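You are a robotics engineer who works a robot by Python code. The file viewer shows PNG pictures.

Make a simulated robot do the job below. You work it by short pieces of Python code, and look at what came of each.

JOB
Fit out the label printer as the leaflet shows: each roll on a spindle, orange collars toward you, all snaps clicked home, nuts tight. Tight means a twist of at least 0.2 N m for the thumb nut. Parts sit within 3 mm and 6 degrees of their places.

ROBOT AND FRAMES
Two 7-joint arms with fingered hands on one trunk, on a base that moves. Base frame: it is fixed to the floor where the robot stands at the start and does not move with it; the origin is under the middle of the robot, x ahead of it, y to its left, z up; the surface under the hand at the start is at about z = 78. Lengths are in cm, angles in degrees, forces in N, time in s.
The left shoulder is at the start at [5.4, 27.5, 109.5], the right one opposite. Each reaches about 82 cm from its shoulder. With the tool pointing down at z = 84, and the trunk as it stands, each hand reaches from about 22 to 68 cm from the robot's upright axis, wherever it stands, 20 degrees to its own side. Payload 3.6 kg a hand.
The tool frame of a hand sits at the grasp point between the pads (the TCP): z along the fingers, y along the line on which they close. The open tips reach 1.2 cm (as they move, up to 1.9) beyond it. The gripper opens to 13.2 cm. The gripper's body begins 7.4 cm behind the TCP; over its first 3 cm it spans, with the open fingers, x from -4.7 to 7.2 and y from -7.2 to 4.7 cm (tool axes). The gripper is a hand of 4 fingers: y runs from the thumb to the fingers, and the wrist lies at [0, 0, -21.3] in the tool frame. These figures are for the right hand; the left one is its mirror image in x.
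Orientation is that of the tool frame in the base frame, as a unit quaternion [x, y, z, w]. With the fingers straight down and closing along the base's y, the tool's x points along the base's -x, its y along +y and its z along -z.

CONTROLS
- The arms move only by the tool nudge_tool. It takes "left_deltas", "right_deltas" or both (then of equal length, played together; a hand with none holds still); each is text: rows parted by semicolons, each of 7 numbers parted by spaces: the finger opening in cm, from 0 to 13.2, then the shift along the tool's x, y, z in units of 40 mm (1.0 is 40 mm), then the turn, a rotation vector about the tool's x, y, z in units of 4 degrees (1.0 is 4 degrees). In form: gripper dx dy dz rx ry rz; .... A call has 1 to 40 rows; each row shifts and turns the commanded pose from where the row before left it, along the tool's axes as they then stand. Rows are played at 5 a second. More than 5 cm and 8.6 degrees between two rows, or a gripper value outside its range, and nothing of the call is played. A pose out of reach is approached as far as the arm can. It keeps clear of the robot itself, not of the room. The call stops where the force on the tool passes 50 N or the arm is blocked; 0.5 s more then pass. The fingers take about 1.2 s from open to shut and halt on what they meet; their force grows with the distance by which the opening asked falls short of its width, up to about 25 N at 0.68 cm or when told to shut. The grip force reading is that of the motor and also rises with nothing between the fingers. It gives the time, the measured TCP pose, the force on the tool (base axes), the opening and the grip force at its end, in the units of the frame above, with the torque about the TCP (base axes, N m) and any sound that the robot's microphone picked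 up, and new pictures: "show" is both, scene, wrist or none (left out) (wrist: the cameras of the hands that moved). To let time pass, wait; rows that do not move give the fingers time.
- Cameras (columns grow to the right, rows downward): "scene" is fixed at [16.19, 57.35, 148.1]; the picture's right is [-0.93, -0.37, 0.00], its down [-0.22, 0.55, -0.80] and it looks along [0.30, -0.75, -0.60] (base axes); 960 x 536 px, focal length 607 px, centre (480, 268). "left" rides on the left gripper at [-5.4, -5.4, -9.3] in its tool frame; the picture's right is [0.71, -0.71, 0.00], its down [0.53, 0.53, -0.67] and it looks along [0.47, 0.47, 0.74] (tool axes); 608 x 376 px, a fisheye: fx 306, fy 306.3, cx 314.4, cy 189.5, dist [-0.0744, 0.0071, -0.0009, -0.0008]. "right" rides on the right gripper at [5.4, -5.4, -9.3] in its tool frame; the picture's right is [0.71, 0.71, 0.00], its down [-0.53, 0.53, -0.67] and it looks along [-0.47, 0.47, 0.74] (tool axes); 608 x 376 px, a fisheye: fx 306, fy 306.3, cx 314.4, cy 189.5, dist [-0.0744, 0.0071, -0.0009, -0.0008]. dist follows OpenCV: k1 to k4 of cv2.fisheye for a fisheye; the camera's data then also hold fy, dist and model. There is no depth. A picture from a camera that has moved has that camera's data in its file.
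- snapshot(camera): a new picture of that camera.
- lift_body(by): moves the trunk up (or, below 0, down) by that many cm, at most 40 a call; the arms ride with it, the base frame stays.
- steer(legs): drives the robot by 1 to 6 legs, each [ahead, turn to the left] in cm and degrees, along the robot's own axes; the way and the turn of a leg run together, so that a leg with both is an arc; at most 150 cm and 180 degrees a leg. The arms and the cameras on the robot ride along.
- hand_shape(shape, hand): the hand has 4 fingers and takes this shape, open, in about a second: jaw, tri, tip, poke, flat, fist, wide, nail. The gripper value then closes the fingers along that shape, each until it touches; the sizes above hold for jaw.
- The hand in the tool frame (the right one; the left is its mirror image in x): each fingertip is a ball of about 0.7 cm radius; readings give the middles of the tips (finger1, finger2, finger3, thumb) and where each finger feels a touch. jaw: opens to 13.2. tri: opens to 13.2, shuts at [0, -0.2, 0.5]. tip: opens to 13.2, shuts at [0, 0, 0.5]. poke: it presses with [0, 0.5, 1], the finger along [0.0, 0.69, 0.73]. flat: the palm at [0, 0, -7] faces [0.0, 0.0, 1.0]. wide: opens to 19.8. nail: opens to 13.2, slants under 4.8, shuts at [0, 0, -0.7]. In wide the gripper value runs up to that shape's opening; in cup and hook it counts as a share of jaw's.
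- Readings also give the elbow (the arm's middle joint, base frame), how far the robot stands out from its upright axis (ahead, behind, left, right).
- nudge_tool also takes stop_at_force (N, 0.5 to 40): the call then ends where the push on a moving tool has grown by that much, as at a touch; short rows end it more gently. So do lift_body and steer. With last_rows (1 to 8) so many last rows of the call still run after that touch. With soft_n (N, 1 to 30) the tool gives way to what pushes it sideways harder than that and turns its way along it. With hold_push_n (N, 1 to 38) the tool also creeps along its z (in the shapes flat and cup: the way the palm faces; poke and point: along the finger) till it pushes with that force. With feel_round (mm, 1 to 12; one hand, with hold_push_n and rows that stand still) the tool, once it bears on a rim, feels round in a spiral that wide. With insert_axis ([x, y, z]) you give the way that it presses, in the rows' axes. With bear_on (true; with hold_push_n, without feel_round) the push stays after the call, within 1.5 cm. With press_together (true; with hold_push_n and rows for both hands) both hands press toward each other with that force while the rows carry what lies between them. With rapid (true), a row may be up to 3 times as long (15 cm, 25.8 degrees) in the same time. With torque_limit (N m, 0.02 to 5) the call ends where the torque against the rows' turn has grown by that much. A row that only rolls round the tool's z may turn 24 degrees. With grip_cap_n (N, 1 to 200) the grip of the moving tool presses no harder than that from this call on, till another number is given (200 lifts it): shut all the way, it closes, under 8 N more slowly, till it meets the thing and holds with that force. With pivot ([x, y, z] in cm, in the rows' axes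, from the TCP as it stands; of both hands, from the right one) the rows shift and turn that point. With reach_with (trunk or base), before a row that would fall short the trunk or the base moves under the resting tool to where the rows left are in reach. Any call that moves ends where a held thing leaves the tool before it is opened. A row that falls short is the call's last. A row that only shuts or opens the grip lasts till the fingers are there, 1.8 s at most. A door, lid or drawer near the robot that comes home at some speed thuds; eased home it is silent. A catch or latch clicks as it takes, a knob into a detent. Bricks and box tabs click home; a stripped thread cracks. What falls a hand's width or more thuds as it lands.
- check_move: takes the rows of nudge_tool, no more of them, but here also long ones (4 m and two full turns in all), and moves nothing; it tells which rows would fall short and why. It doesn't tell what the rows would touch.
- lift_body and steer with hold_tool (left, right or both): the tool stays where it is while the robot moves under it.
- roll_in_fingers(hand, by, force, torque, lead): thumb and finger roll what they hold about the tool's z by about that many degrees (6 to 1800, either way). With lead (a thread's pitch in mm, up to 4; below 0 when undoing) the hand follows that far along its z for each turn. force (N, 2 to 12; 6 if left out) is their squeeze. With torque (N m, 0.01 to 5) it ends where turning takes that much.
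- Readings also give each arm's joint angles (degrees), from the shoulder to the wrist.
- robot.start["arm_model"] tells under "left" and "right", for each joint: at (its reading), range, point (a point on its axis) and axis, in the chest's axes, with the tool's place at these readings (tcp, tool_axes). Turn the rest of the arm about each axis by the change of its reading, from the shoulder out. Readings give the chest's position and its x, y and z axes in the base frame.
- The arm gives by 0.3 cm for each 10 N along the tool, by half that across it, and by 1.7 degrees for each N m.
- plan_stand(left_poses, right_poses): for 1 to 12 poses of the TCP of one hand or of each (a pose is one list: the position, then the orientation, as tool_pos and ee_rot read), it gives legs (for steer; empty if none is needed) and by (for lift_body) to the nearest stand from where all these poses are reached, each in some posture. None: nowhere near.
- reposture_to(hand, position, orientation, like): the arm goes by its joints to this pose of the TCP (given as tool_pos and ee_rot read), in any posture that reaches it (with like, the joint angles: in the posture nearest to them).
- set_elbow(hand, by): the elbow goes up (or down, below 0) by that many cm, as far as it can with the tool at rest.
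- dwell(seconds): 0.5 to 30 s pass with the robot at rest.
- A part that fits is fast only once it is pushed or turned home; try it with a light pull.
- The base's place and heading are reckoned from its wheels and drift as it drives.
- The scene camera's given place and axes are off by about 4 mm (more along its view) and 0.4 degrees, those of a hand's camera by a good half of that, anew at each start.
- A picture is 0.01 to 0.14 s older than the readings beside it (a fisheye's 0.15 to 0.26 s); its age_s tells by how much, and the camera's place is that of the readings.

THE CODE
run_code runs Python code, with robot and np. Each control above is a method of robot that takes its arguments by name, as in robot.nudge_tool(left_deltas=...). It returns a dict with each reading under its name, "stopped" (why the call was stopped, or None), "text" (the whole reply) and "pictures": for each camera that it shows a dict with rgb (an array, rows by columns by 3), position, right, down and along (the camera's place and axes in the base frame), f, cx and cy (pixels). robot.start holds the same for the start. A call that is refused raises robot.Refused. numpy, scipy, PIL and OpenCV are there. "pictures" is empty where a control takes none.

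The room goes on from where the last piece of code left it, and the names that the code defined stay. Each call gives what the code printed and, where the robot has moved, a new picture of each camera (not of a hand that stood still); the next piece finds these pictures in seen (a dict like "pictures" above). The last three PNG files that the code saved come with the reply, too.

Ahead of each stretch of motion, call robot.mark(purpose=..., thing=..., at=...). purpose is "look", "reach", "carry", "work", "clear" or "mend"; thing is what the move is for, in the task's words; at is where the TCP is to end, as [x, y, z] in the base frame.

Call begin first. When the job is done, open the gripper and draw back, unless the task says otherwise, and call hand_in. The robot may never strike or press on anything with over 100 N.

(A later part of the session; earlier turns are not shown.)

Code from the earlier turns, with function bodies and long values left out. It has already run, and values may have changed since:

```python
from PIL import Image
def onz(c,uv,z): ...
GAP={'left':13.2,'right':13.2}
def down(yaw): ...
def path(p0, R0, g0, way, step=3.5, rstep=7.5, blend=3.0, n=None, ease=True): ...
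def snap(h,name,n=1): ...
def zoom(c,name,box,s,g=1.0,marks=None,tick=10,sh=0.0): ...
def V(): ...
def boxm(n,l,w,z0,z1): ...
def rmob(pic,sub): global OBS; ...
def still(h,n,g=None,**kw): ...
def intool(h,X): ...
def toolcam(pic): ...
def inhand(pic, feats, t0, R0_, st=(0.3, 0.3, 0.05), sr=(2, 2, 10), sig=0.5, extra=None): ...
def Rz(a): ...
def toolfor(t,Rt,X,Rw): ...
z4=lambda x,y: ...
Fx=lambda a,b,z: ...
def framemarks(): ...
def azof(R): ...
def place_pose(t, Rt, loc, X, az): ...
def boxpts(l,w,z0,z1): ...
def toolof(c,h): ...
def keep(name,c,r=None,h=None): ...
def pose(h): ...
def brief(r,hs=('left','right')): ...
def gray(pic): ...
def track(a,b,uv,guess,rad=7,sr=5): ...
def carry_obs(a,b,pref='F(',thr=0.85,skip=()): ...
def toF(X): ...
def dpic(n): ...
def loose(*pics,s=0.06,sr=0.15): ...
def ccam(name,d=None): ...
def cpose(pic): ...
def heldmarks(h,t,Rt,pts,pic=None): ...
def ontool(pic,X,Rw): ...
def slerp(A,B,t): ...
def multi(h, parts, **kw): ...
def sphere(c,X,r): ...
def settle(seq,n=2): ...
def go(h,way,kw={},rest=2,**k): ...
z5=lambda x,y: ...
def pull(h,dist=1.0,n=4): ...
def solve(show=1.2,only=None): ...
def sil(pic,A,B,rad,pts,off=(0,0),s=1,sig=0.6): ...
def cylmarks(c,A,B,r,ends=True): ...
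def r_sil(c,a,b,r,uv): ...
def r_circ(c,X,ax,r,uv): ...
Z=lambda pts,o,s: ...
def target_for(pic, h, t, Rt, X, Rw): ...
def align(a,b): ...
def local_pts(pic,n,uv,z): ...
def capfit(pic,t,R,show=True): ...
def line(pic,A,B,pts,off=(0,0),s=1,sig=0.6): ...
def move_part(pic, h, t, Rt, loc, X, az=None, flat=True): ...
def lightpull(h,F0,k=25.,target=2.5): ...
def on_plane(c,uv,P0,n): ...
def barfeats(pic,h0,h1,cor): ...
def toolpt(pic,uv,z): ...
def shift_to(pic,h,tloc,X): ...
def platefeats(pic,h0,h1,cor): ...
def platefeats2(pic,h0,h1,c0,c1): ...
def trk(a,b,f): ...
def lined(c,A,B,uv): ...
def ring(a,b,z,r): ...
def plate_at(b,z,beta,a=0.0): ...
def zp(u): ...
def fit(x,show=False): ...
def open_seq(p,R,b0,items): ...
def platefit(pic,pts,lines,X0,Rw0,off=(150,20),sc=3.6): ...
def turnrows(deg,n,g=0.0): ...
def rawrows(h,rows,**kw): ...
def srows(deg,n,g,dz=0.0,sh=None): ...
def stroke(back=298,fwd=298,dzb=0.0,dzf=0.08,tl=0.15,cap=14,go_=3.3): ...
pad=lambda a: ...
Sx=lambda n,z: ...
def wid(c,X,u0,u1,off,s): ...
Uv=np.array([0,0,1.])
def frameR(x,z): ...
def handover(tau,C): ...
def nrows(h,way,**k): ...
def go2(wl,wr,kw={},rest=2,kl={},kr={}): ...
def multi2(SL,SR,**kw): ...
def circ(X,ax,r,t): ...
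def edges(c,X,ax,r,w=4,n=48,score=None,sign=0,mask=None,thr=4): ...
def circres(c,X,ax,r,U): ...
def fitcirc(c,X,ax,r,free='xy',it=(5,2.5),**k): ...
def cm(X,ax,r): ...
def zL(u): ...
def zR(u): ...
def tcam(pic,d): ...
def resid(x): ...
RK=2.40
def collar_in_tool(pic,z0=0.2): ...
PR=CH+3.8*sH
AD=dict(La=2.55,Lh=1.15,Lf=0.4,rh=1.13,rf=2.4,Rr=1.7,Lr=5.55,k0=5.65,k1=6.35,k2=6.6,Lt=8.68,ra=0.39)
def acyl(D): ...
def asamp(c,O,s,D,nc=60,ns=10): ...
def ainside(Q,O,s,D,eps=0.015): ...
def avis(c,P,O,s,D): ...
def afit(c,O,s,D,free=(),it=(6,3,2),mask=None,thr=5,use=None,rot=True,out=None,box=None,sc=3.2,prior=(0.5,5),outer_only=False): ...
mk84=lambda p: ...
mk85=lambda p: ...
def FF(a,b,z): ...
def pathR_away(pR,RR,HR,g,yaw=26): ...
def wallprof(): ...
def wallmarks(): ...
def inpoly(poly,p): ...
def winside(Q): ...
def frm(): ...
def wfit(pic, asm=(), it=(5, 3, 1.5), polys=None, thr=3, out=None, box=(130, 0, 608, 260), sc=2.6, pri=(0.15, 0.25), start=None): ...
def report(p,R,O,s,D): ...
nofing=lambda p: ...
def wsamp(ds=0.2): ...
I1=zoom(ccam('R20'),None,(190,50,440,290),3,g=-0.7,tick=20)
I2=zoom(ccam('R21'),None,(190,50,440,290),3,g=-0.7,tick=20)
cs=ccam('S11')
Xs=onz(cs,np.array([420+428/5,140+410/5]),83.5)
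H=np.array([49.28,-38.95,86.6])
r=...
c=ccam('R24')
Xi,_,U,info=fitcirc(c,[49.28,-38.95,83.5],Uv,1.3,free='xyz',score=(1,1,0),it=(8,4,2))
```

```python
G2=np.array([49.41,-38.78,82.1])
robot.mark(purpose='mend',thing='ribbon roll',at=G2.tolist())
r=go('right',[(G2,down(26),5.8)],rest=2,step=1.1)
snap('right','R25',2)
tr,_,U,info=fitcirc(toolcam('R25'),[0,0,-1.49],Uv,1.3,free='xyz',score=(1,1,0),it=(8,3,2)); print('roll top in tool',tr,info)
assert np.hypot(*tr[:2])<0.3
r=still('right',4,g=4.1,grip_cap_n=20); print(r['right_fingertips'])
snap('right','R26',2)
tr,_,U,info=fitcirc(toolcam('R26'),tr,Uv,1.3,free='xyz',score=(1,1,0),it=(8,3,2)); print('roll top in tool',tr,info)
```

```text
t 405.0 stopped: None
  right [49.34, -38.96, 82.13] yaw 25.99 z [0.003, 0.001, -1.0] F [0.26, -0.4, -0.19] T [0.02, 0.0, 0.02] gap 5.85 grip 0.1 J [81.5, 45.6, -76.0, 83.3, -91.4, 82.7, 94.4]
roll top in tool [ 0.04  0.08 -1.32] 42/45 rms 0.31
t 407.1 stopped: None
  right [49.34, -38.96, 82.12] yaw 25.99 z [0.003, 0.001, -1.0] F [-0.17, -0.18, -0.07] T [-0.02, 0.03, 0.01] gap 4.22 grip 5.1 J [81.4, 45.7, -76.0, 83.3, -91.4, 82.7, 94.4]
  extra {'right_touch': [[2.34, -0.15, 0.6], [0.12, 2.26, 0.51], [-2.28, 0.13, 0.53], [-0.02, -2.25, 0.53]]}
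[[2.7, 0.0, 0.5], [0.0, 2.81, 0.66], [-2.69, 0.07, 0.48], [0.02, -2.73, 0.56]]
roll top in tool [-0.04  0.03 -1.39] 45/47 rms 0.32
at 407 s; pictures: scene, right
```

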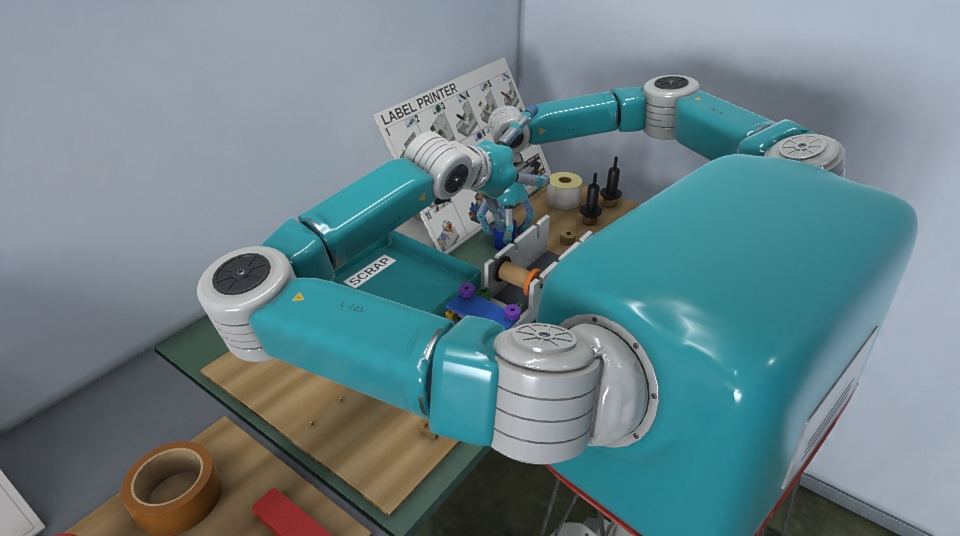

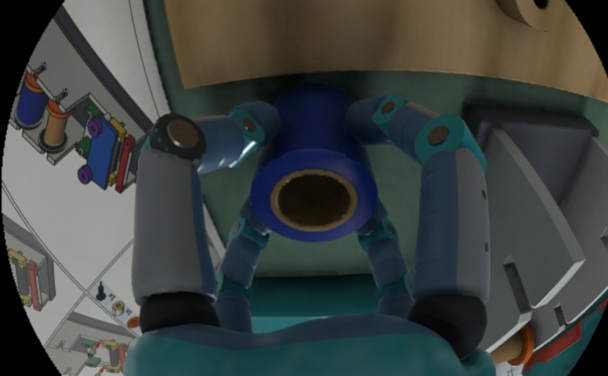

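```python
pR,RR=pose('right')
r=go('right',[(pR+1.5*Uv,RR,4.1)],rest=6,n=3); print(r['right_fingertips'])
snap('right','R27',2)
t2,_,U,info=fitcirc(toolcam('R27'),tr,Uv,1.3,free='xyz',score=(1,1,0),it=(8,3,2)); print('roll top in tool',t2,info)
I1=zoom(ccam('R26'),None,(190,50,440,290),3,g=-0.7,tick=20); I2=zoom(ccam('R27'),None,(190,50,440,290),3,g=-0.7,tick=20); Image.fromarray(np.hstack([I1,I2])).save('a.png')
```

```text
t 409.1 stopped: None
  right [49.51, -38.95, 83.64] yaw 26.04 z [0.001, 0.0, -1.0] F [-0.04, 0.1, -0.48] T [-0.01, 0.02, 0.01] gap 4.28 grip 5.7 J [82.6, 46.2, -75.4, 83.7, -90.4, 84.0, 94.5]
  extra {'right_touch': [[2.3, -0.1, 0.49], [0.13, 2.33, 0.42], [-2.35, 0.12, 0.45], [-0.12, -2.23, 0.52]]}
[[2.7, 0.0, 0.5], [0.01, 2.78, 0.44], [-2.69, 0.07, 0.48], [0.02, -2.73, 0.56]]
roll top in tool [-0.05  0.06 -1.36] 43/46 rms 0.24
at 409 s; pictures: scene, right, a.png
```

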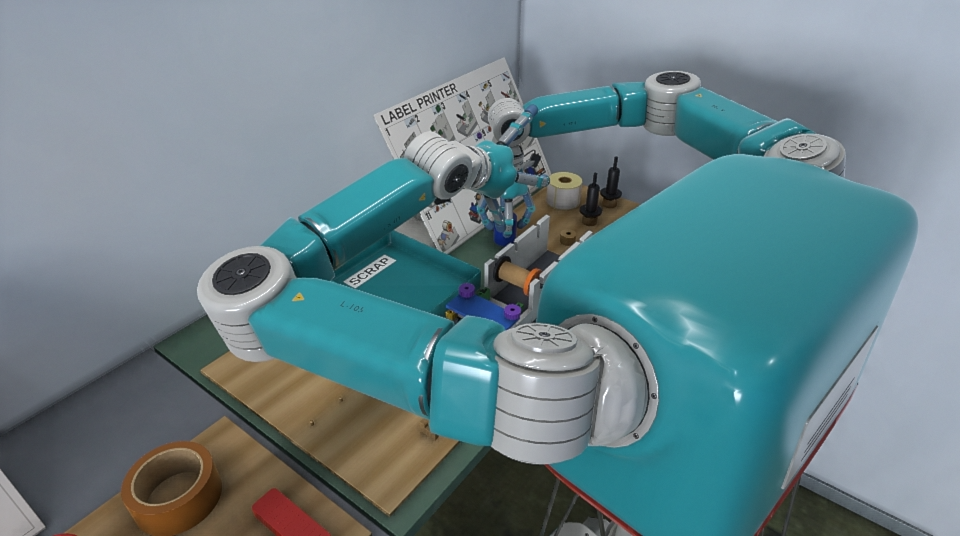

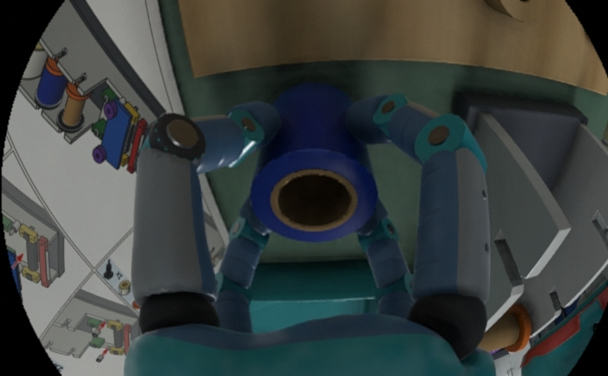

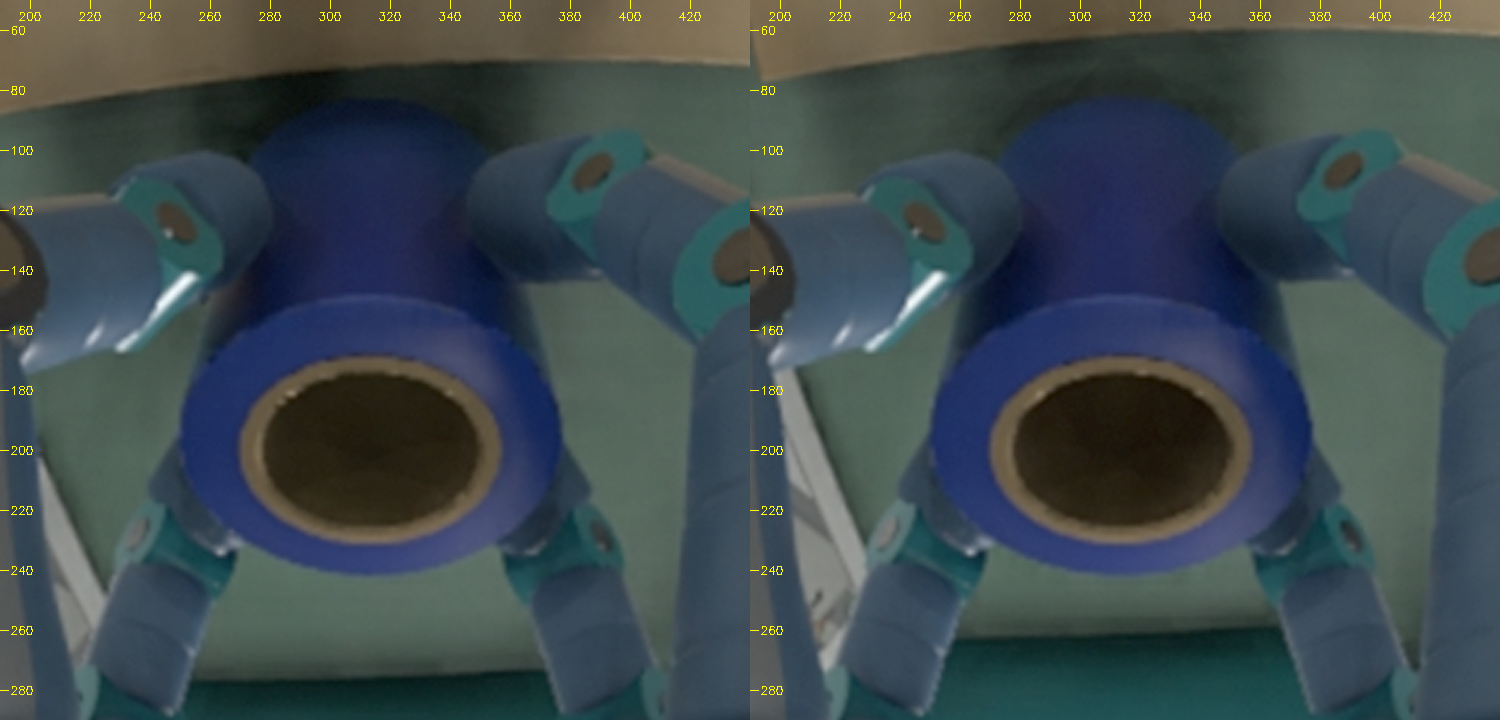

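```python
S2=np.array([35.42,-52.79,0])
robot.mark(purpose='carry',thing='ribbon roll',at=[35.4,-52.8,86.1])
r=go('right',[(np.array([46.5,-44.5,86.5]),down(26),4.1),(np.array([40.3,-50.2,96.0]),down(26),4.1),(S2+96.3*Uv,down(26),4.1),(S2+92.5*Uv,down(26),4.1)],rest=4,step=1.9,blend=1.6)
snap('right','R28',3)
t2,_,U,info=fitcirc(toolcam('R28'),t2,Uv,1.3,free='xyz',score=(1,1,0),it=(8,3,2)); print('roll top in tool',t2,info)
c=ccam('R28'); zoom(c,'a.png',(220,20,410,260),4.2,g=-0.7,marks=[cm(S2+81.9*Uv,Uv,2.4),cm(S2+87.65*Uv,Uv,1.1),cm(S2+90.55*Uv,Uv,0.39)])
```

```text
t 413.5 stopped: None
  right [35.16, -52.67, 92.39] yaw 26.01 z [0.002, 0.001, -1.0] F [0.19, -0.33, -0.43] T [-0.01, -0.01, 0.01] gap 4.2 grip 3.6 J [80.3, 81.4, -69.6, 103.6, -80.3, 88.4, 80.6]
  extra {'right_touch': [[2.32, -0.09, 0.53], [0.17, 2.32, 0.54], [-2.28, 0.12, 0.52], [-0.15, -2.2, 0.42]]}
roll top in tool [-0.02  0.02 -1.4 ] 46/47 rms 0.24
at 414 s; pictures: scene, right, a.png
```

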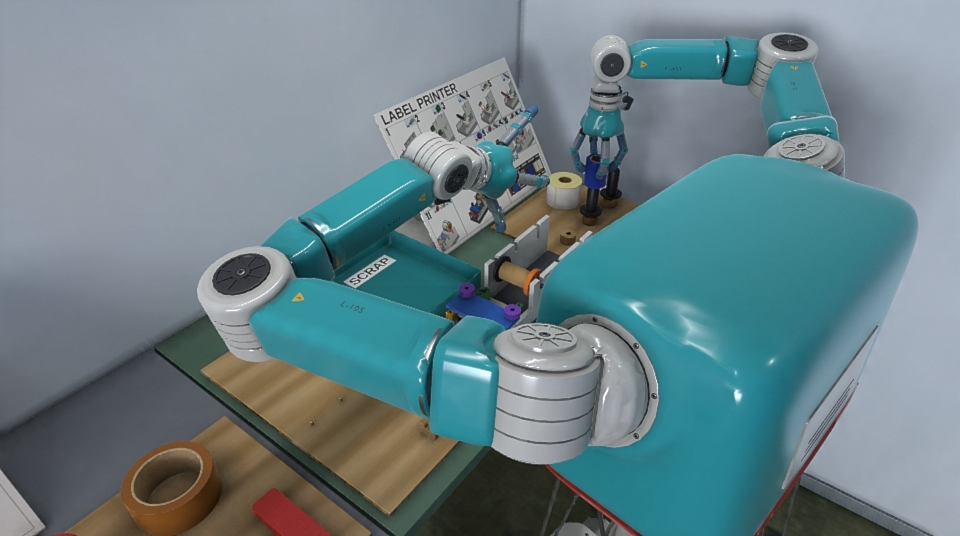

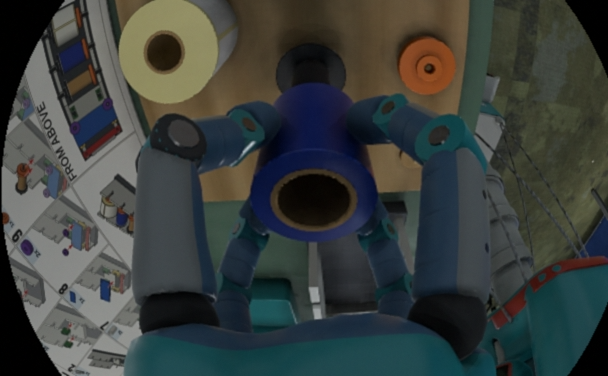

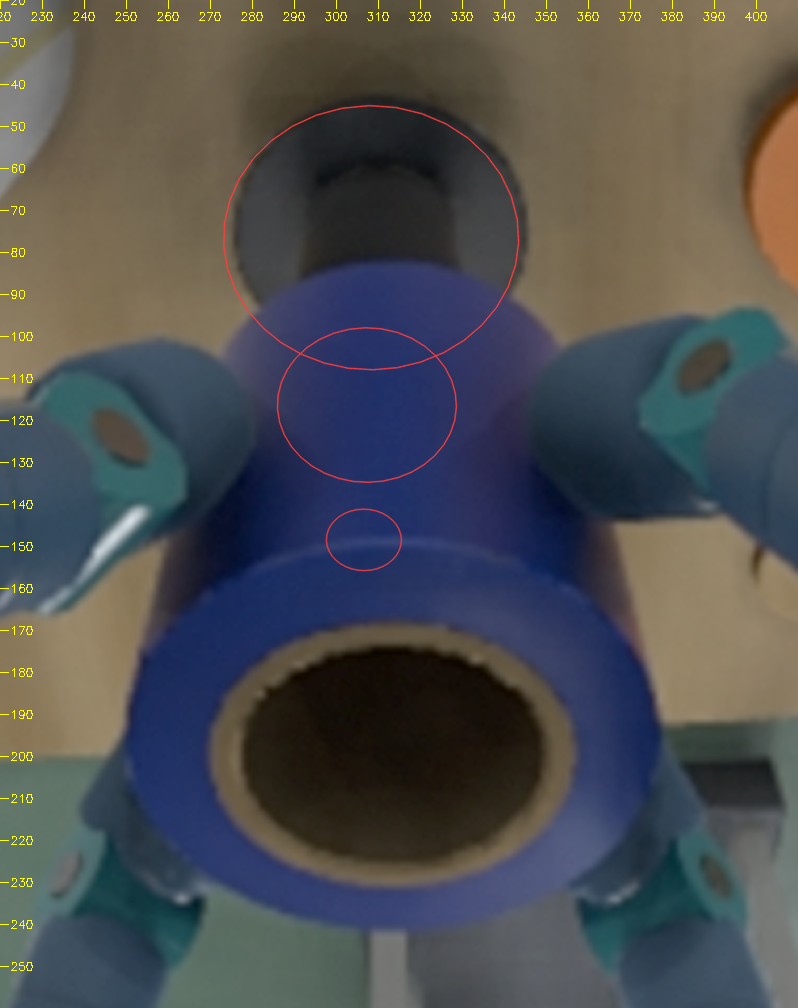

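```python
DS=dict(AD); DS.update(Rr=1.1,Lr=5.75,k0=30,k1=30.1,k2=30.2,Lt=30.3)
c=ccam('R28')
Os,_,_=afit(c,S2+81.9*Uv,Uv,DS,it=(5,3,1.5),mask=lambda p:p[1]<80 or (p[1]<90 and abs(p[0]-311)>28),use=('fl','roll_s'),rot=False,out='a.png',box=(260,25,360,110),sc=9,thr=2,prior=(0.3,5),outer_only=True)
pR,RR=cpose('R28')
Xb,_,U,info=fitcirc(c,pR+RR.apply([t2[0],t2[1],t2[2]+5.55]),Uv,2.3,free='xy',score=(0.5,0.5,-1),mask=lambda p:p[1]<104,it=(4,2),thr=2); print('roll bottom',Xb,info,'top',pR+RR.apply(t2),'TCP',pR)
Xk,_,U,info=fitcirc(c,[26.6,-50.75,80.3],Uv,RK,free='xy',score=(-1,0,1),it=(8,3,2)); print('collar2',Xk,info)
Xl,rl,U,info=fitcirc(c,[43.0,-59.1,84.3],Uv,1.3,free='xyr',score=(1,1,0),it=(8,3,2)); print('label',Xl,rl,info)
```

```text
49/49 rms 0.32 O [ 35.25 -52.82  82.03] s [0. 0. 1.] {}
roll bottom [ 35.15 -52.6   88.24] 15/15 rms 0.17 top [ 35.17 -52.64  93.79] TCP [ 35.16 -52.67  92.39]
collar2 [ 26.57 -50.66  80.3 ] 48/48 rms 0.17
label [ 42.86 -59.05  84.3 ] 1.292014857689318 48/48 rms 0.17
at 414 s; pictures: a.png
```

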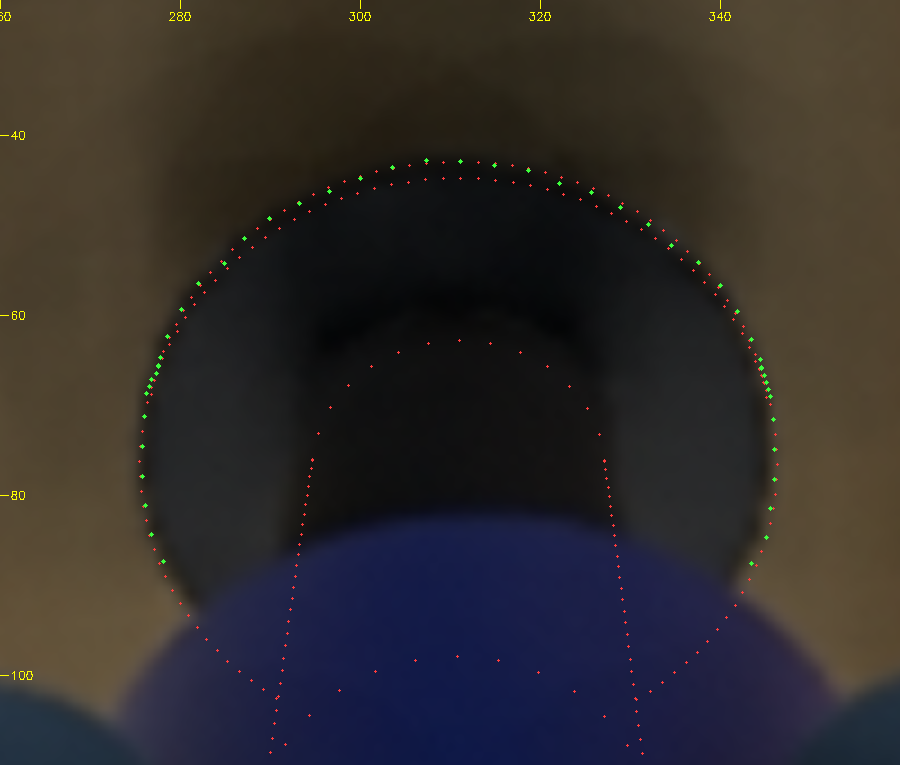

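```python
pR,RR=pose('right'); T=pR+[0.12,-0.17,0]
robot.mark(purpose='carry',thing='ribbon roll',at=[35.3,-52.8,86.0])
seq=[(T-0.1*Uv,RR,4.1),(T-0.3*Uv,RR,4.1)]+path(T-0.3*Uv,RR,4.1,[(np.r_[T[:2],85.95],RR,4.1)],step=0.5)
r=multi('right',[settle(seq,2)],stop_at_force=3)
snap('right','R29',3)
t3,_,U,info=fitcirc(toolcam('R29'),t2,Uv,1.3,free='xyz',score=(1,1,0),it=(8,3,2)); pR,RR=cpose('R29'); print('roll top in tool',t3,info,pR+RR.apply(t3))
```

```text
t 417.4 stopped: stopped in row 17 (right hand): the force on the tool changed by as much as was asked; the commanded pose now lies on the row's line, as far along as the tool got
  right [35.3, -52.82, 86.14] yaw 25.95 z [0.002, 0.0, -1.0] F [-0.2, -0.6, 0.0] T [0.03, 0.02, 0.02] gap 4.27 grip 3.1 J [73.9, 79.2, -71.9, 103.9, -85.6, 81.4, 81.1]
  extra {'right_touch': [[2.37, -0.16, 0.49], [0.1, 2.24, 0.53], [-2.19, 0.14, 0.57], [-0.16, -2.22, 0.5]], 'stopped in row 17 (right hand)': "the force on the tool changed by as much as was asked; the commanded pose now lies on the row's line, as far along as the tool got"}
roll top in tool [ 0.13 -0.14 -1.67] 40/43 rms 0.33 [ 35.24 -53.01  87.8 ]
at 417 s; pictures: scene, right
```

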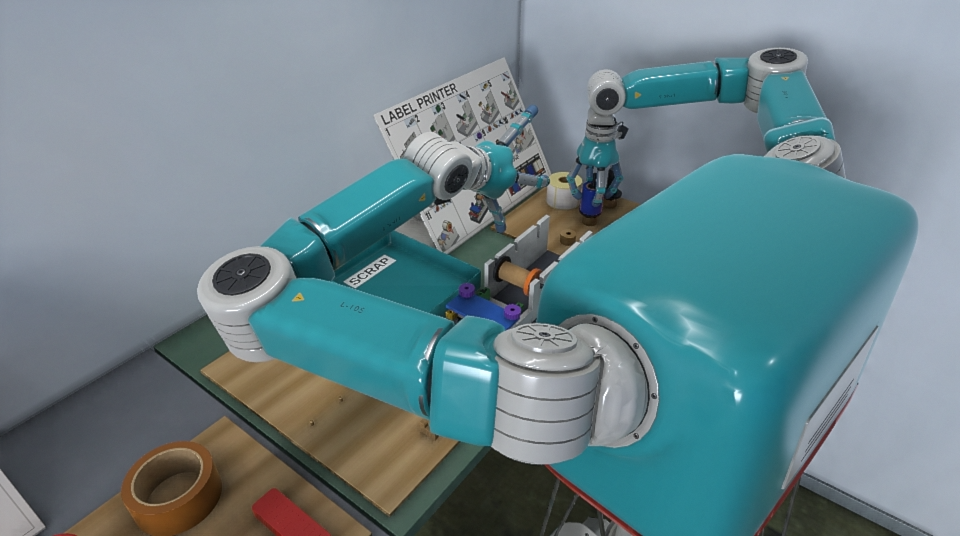

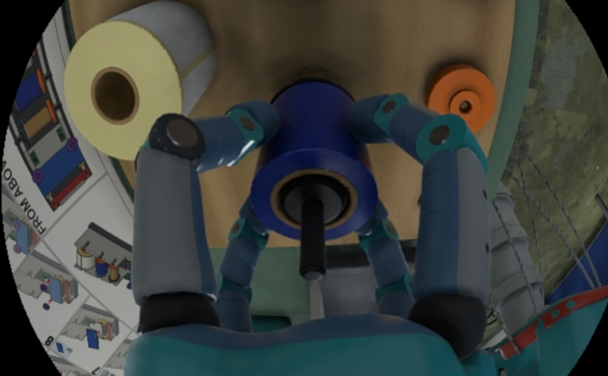

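```python
c=ccam('R29')
Xk,_,U,info=fitcirc(c,[26.57,-50.66,80.3],Uv,RK,free='xy',score=(-1,0,1),it=(8,3,2)); print('collar2',Xk,info)
Xl,rl,U,info=fitcirc(c,[42.86,-59.05,84.3],Uv,1.3,free='xyr',score=(1,1,0),it=(8,3,2)); print('label',Xl,rl,info)
pR,RR=pose('right'); K=np.array([(Xk[0]+26.57)/2,(Xk[1]-50.66)/2,0])
robot.mark(purpose='reach',thing='orange collar',at=[round(K[0],1),round(K[1],1),80.5])
seq=[(pR,RR,6.2)]*3+path(pR,RR,6.2,[(np.r_[pR[:2],91.0],RR,6.4),(K+[0.8,-0.2,90.6],down(26),6.4),(K+84*Uv,down(26),6.4)],step=2.2,blend=1.8,ease=False)+path(K+84*Uv,down(26),6.4,[(K+80.55*Uv,down(26),6.2)],n=4)
r=multi('right',[settle(seq,3)])
snap('right','R30',3); tk2=collar_in_tool('R30')
```

```text
collar2 [ 26.6  -50.66  80.3 ] 34/35 rms 0.37
label [ 43.06 -59.13  84.3 ] 1.4316799239377727 34/41 rms 0.40
t 422.2 stopped: None
  right [26.68, -50.51, 80.53] yaw 25.95 z [0.001, 0.002, -1.0] F [-0.1, 0.04, -0.55] T [-0.04, 0.03, -0.03] gap 6.14 grip 0.2 J [62.9, 89.8, -74.5, 121.7, -93.0, 70.0, 87.6]
collar top in tool [0.02 0.05 0.34] 35/37 rms 0.28
at 422 s; pictures: scene, right
```

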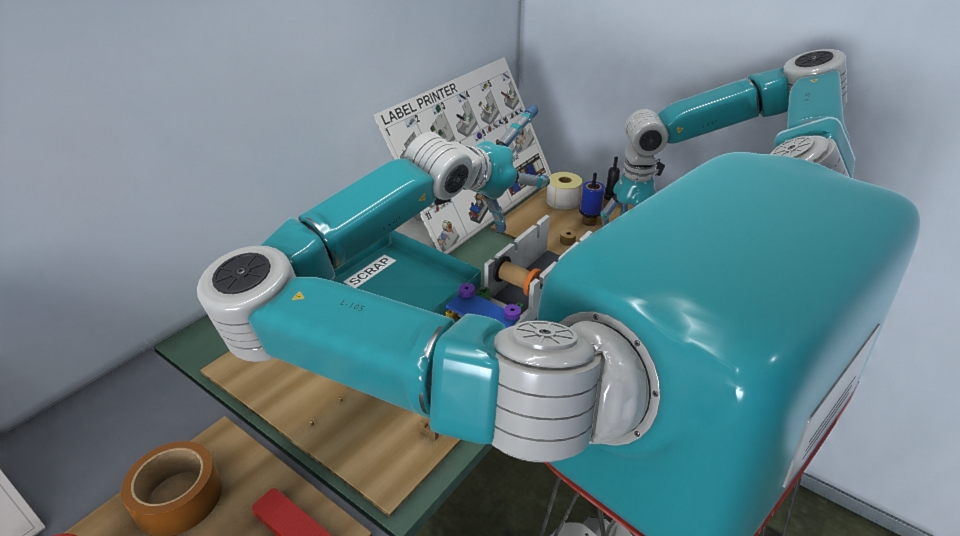

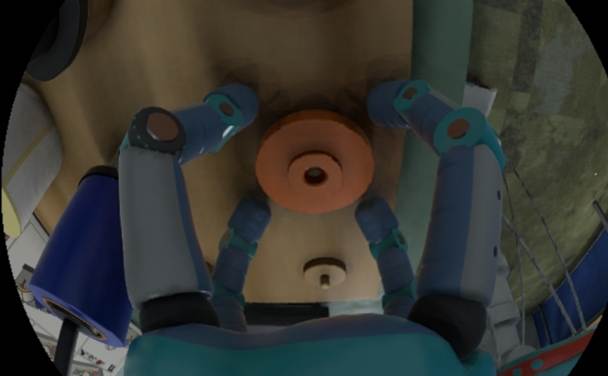

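```python
r=rawrows('right',['5.4 0 0 0.035 0 0 0']+['3.8 0 0 0 0 0 0']*4,grip_cap_n=16); print(r['right_fingertips'])
snap('right','R31',3); tk2=collar_in_tool('R31')
```

```text
t 424.1 stopped: None
  right [26.59, -50.69, 80.38] yaw 25.96 z [-0.0, 0.002, -1.0] F [-0.25, 0.18, 0.15] T [-0.01, 0.02, -0.04] gap 4.45 grip 15.8 J [62.7, 89.7, -74.6, 121.6, -93.2, 69.8, 87.5]
  extra {'right_touch': [[2.29, -0.08, 0.4], [0.06, 2.21, 0.39], [-2.28, 0.07, 0.38], [0.06, -2.31, 0.38]]}
[[2.69, 0.07, 0.37], [0.07, 2.66, 0.39], [-2.69, -0.12, 0.5], [0.0, -2.67, 0.37]]
collar top in tool [-0.01 -0.01  0.15] 29/32 rms 0.40
at 424 s; pictures: scene, right
```

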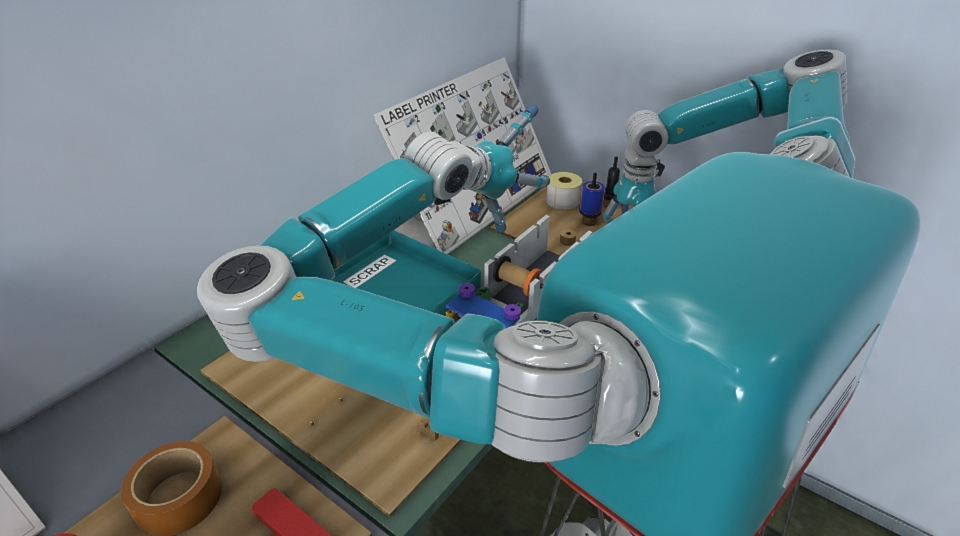

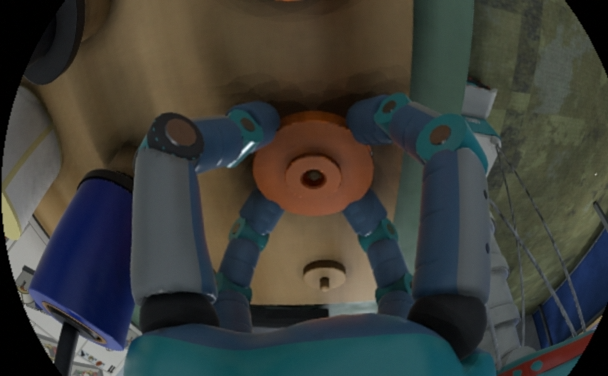

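```python
pR,RR=pose('right'); S2=np.array([35.33,-52.82,0])
robot.mark(purpose='carry',thing='orange collar',at=[35.3,-52.8,88.6])
seq=path(pR,RR,3.8,[(pR+2.0*Uv,RR,3.8)],n=3,ease=False)+path(pR+2.0*Uv,RR,3.8,[(np.array([28.0,-51.0,92.7]),down(26),3.8),(S2+92.7*Uv,down(26),3.8),(S2+91.9*Uv,down(26),3.8)],step=2.0,blend=1.8)
r=multi('right',[settle(seq,4)])
snap('right','R32',3); tk2=collar_in_tool('R32')
c=ccam('R32'); zoom(c,'a.png',(220,20,410,240),4.5,g=-0.7,marks=[cm(S2+87.5*Uv,Uv,2.3),cm(S2+87.65*Uv,Uv,1.15),cm(S2+90.55*Uv,Uv,0.39),cm(S2+81.9*Uv,Uv,2.4)])
```

```text
t 427.8 stopped: None
  right [35.27, -52.98, 91.97] yaw 26.01 z [-0.001, 0.002, -1.0] F [0.11, 0.06, -0.12] T [0.01, 0.03, -0.01] gap 4.46 grip 15.7 J [78.5, 80.9, -68.4, 103.4, -81.2, 88.3, 80.4]
  extra {'right_touch': [[2.32, -0.06, 0.43], [0.02, 2.29, 0.44], [-2.31, -0.06, 0.41], [0.02, -2.27, 0.41]]}
collar top in tool [-0.04  0.04  0.19] 25/28 rms 0.29
at 428 s; pictures: scene, right, a.png
```

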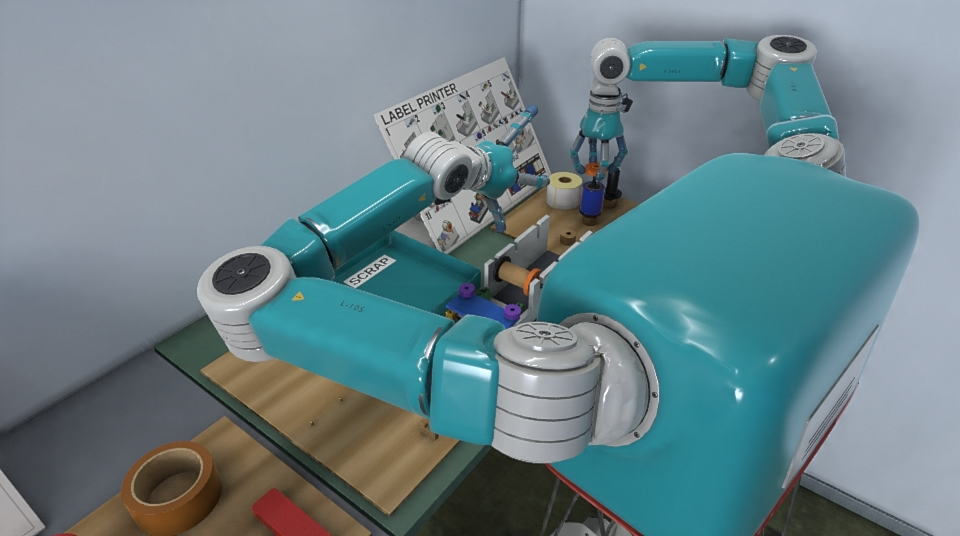

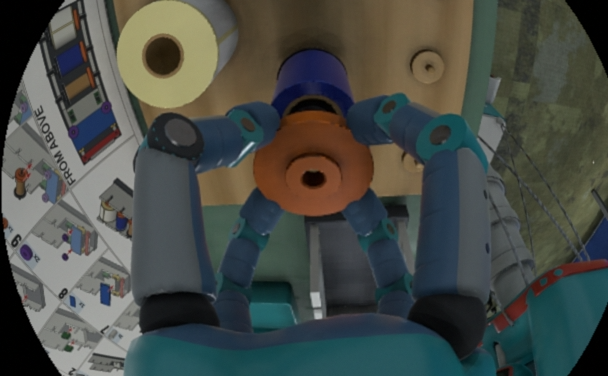

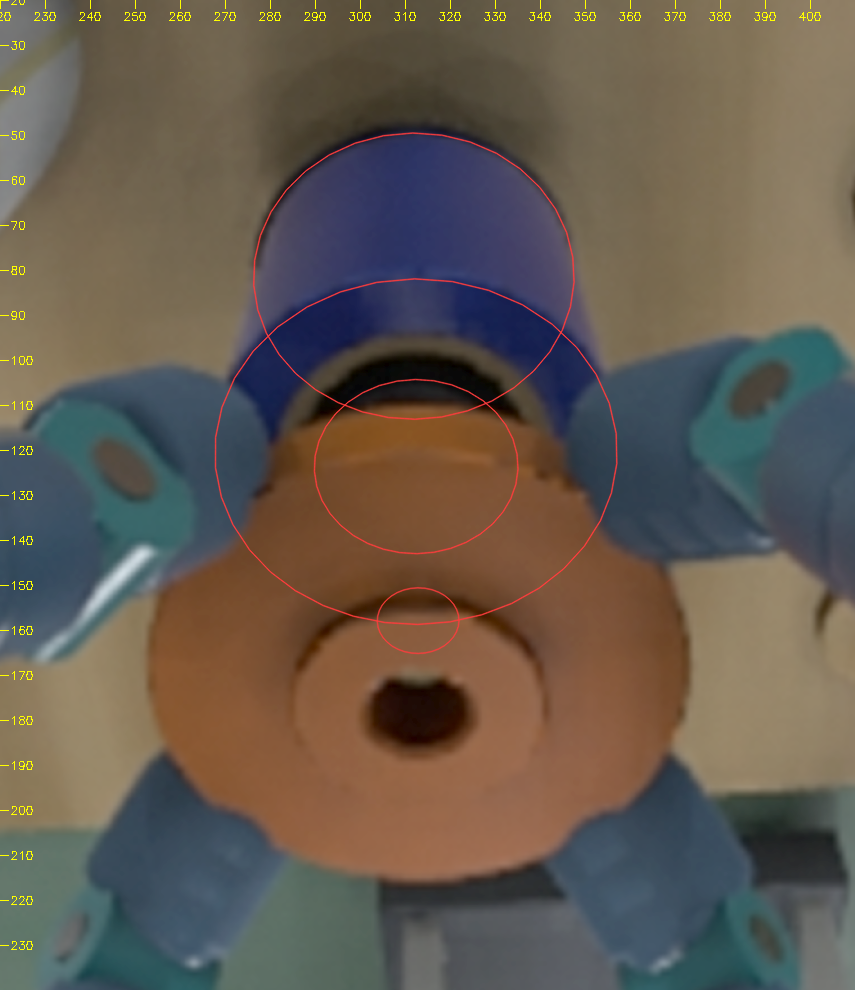

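```python
c=ccam('R32'); pR,RR=cpose('R32')
Xl,rl,U,info=fitcirc(c,[42.86,-59.05,84.3],Uv,1.292,free='xy',score=(1,1,0),it=(6,3,2)); print('label',Xl,rl,info,'-> spindle',Xl[:2]-[42.86,-59.05]+[35.27,-52.77])
Xr,_,U,info=fitcirc(c,S2+87.5*Uv,Uv,1.3,free='xy',score=(1,1,0),it=(4,2),mask=lambda p:p[1]<110,n=96); print('roll inner rim',Xr,info)
Xr,_,U,info=fitcirc(c,S2+87.5*Uv,Uv,1.55,free='xy',score=(-1,-1,1),it=(4,2),mask=lambda p:p[1]<112,n=96); print('core outer rim',Xr,info)
Os,_,_=afit(c,S2+81.9*Uv,Uv,DS,it=(4,2,1.5),mask=lambda p:p[1]<76,use=('fl',),rot=False,thr=2,prior=(0.3,5),outer_only=True); print(Os+(Os-c['position'])*(Os[2]-81.9)/(c['position'][2]-Os[2]))
Xh,rh_,U,info=fitcirc(toolcam('R32'),[tk2[0],tk2[1],tk2[2]-0.25],Uv,0.45,free='xyr',score=(1,0.5,0),it=(4,2)); print('hole in tool',Xh,rh_,info,'world',pR+RR.apply(Xh),'collar',pR+RR.apply(tk2),'TCP',pR)
c=ccam('R29'); p9_,R9_=cpose('R29'); zoom(c,'a.png',(260,160,370,290),8,g=-0.6,marks=[cm(np.array([35.3,-52.82,90.55]),Uv,0.39),cm(np.array([35.3,-52.82,87.65]),Uv,0.39),cm(np.array([35.3,-52.82,87.65]),Uv,1.15),cm(np.array([35.3,-52.82,87.5]),Uv,1.55)])
```

```text
label [ 42.88 -59.21  84.3 ] 1.292 48/48 rms 0.15 -> spindle [ 35.29 -52.93]
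roll inner rim [ 35.3  -52.93  87.5 ] 32/32 rms 0.26
core outer rim [ 35.3  -52.91  87.5 ] 37/37 rms 0.22
27/29 rms 0.42 O [ 35.3  -52.94  82.97] s [-0.  0.  1.] {}
[ 35.44 -52.51  81.9 ]
hole in tool [-0.09  0.09 -0.06] 0.47244277442702953 38/42 rms 0.34 world [ 35.31 -52.86  92.03] collar [ 35.28 -52.93  91.78] TCP [ 35.27 -52.98  91.97]
at 428 s; pictures: a.png
```

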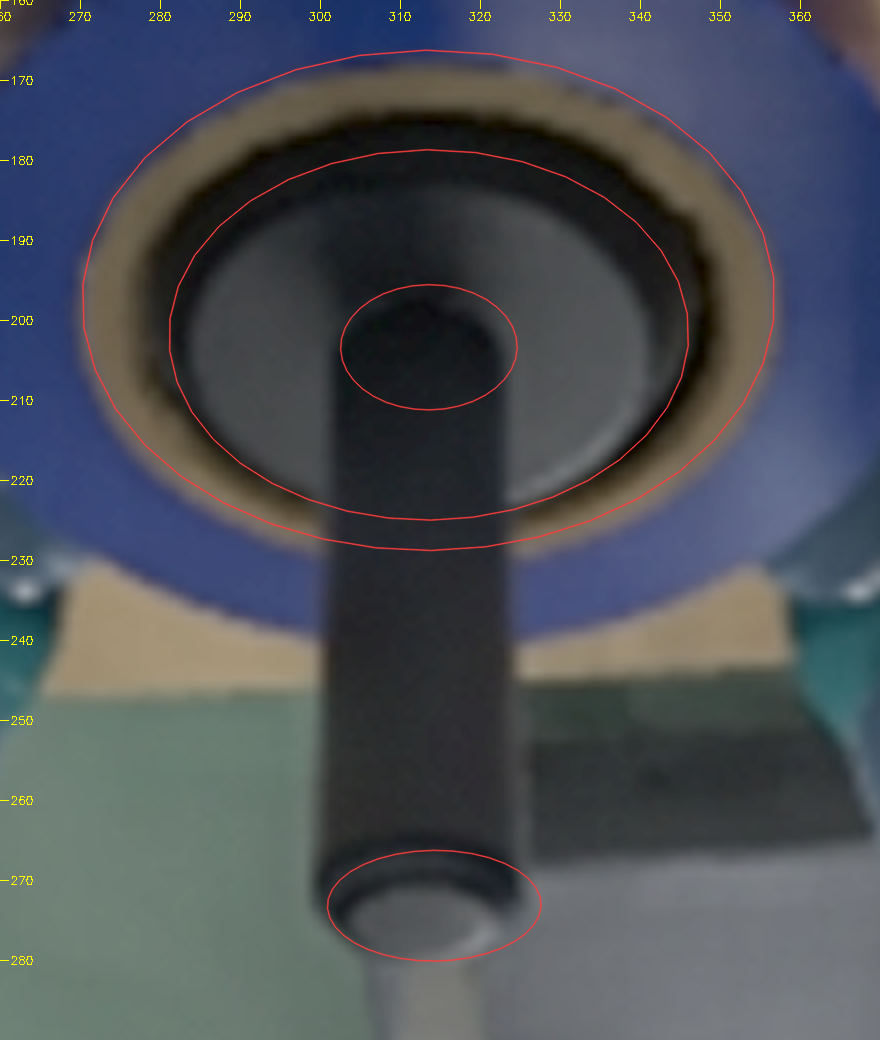

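```python
pR,RR=pose('right'); T=pR+[0.03,0.0,-3.35]
robot.mark(purpose='carry',thing='orange collar',at=T.round(1).tolist())
r=go('right',[(T,RR,3.8)],kw=dict(stop_at_force=3.5),rest=3,step=0.35)
snap('right','R33',2); collar_in_tool('R33')
```

```text
t 431.3 stopped: None
  right [35.34, -52.9, 88.63] yaw 26.05 z [0.003, 0.001, -1.0] F [0.01, 0.24, 2.72] T [-0.02, 0.04, -0.02] gap 4.43 grip 16.1 J [75.2, 79.8, -69.6, 103.7, -84.0, 84.5, 80.8]
  extra {'right_touch': [[2.27, 0.06, 0.44], [-0.02, 2.3, 0.41], [-2.27, 0.0, 0.38], [-0.02, -2.28, 0.39]]}
collar top in tool [-0.02  0.03  0.16] 20/24 rms 0.26
at 431 s; pictures: scene, right
```

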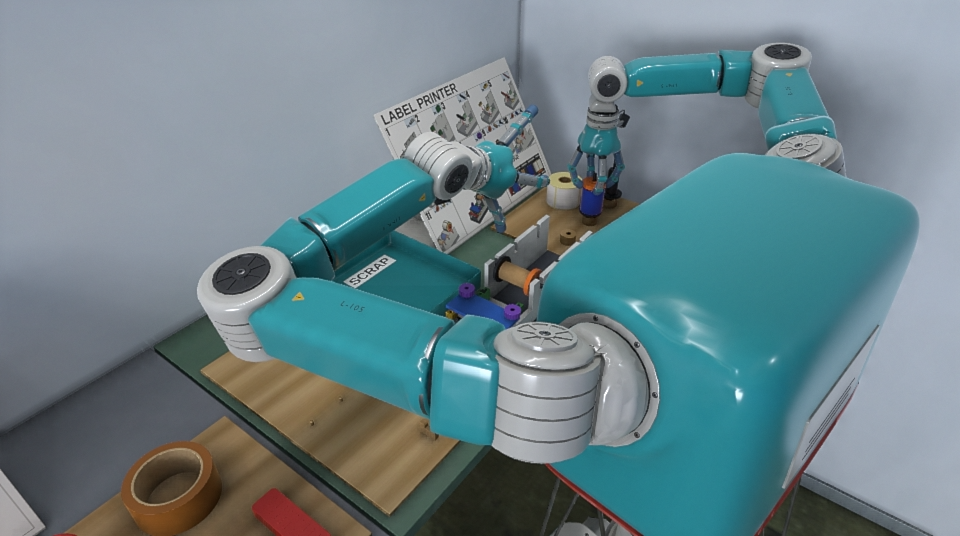

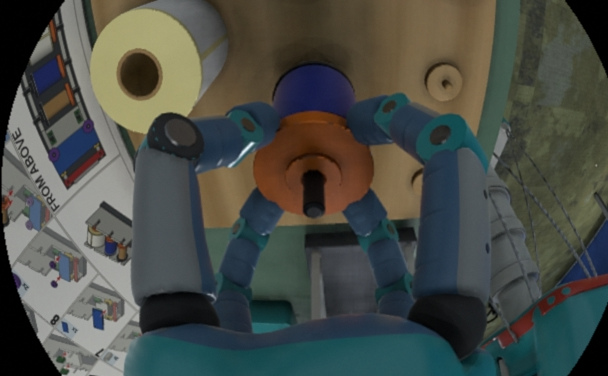

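```python
robot.mark(purpose='work',thing='orange collar',at=[35.3,-52.9,88.5])
r=still('right',5,hold_push_n=9,soft_n=2)
snap('right','R34',2); collar_in_tool('R34')
```

```text
t 432.6 stopped: None
  right [35.35, -52.87, 88.49] yaw 26.06 z [0.006, -0.002, -1.0] F [-0.51, -0.16, 6.5] T [-0.04, 0.03, 0.01] gap 4.44 grip 15.4 J [74.9, 79.7, -69.6, 103.8, -84.3, 84.2, 80.9]
  extra {'right_touch': [[2.33, 0.05, 0.38], [-0.06, 2.3, 0.37], [-2.29, -0.01, 0.39], [0.0, -2.3, 0.42]], 'heard': 'snap'}
collar top in tool [-0.08  0.06  0.19] 21/29 rms 0.32
at 433 s; pictures: scene
```

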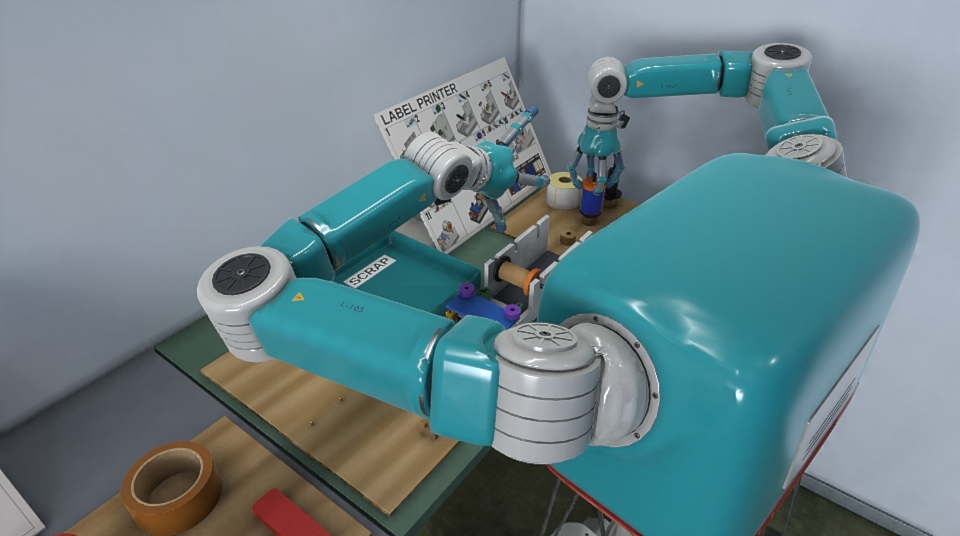

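```python
pR,RR=pose('right')
robot.mark(purpose='carry',thing='ribbon roll on its spindle',at=PR.round(1).tolist())
r=go('right',[(pR+3.8*Uv,RR,3.8)],kw=dict(soft_n=1.5),rest=4,step=0.7)
snap('scene','S12',2); zoom(ccam('S12'),'a.png',(540,130,660,250),7)
```

```text
t 435.3 stopped: None
  right [35.54, -52.89, 90.84] yaw 25.93 z [0.002, 0.002, -1.0] F [-0.02, 0.23, -0.92] T [-0.02, 0.05, -0.02] gap 4.42 grip 15.8 J [76.9, 80.2, -68.2, 103.4, -82.4, 87.3, 80.7]
  extra {'right_touch': [[2.28, -0.02, 0.47], [0.0, 2.25, 0.42], [-2.25, 0.01, 0.32], [0.02, -2.32, 0.42]]}
at 435 s; pictures: scene, right, a.png
```

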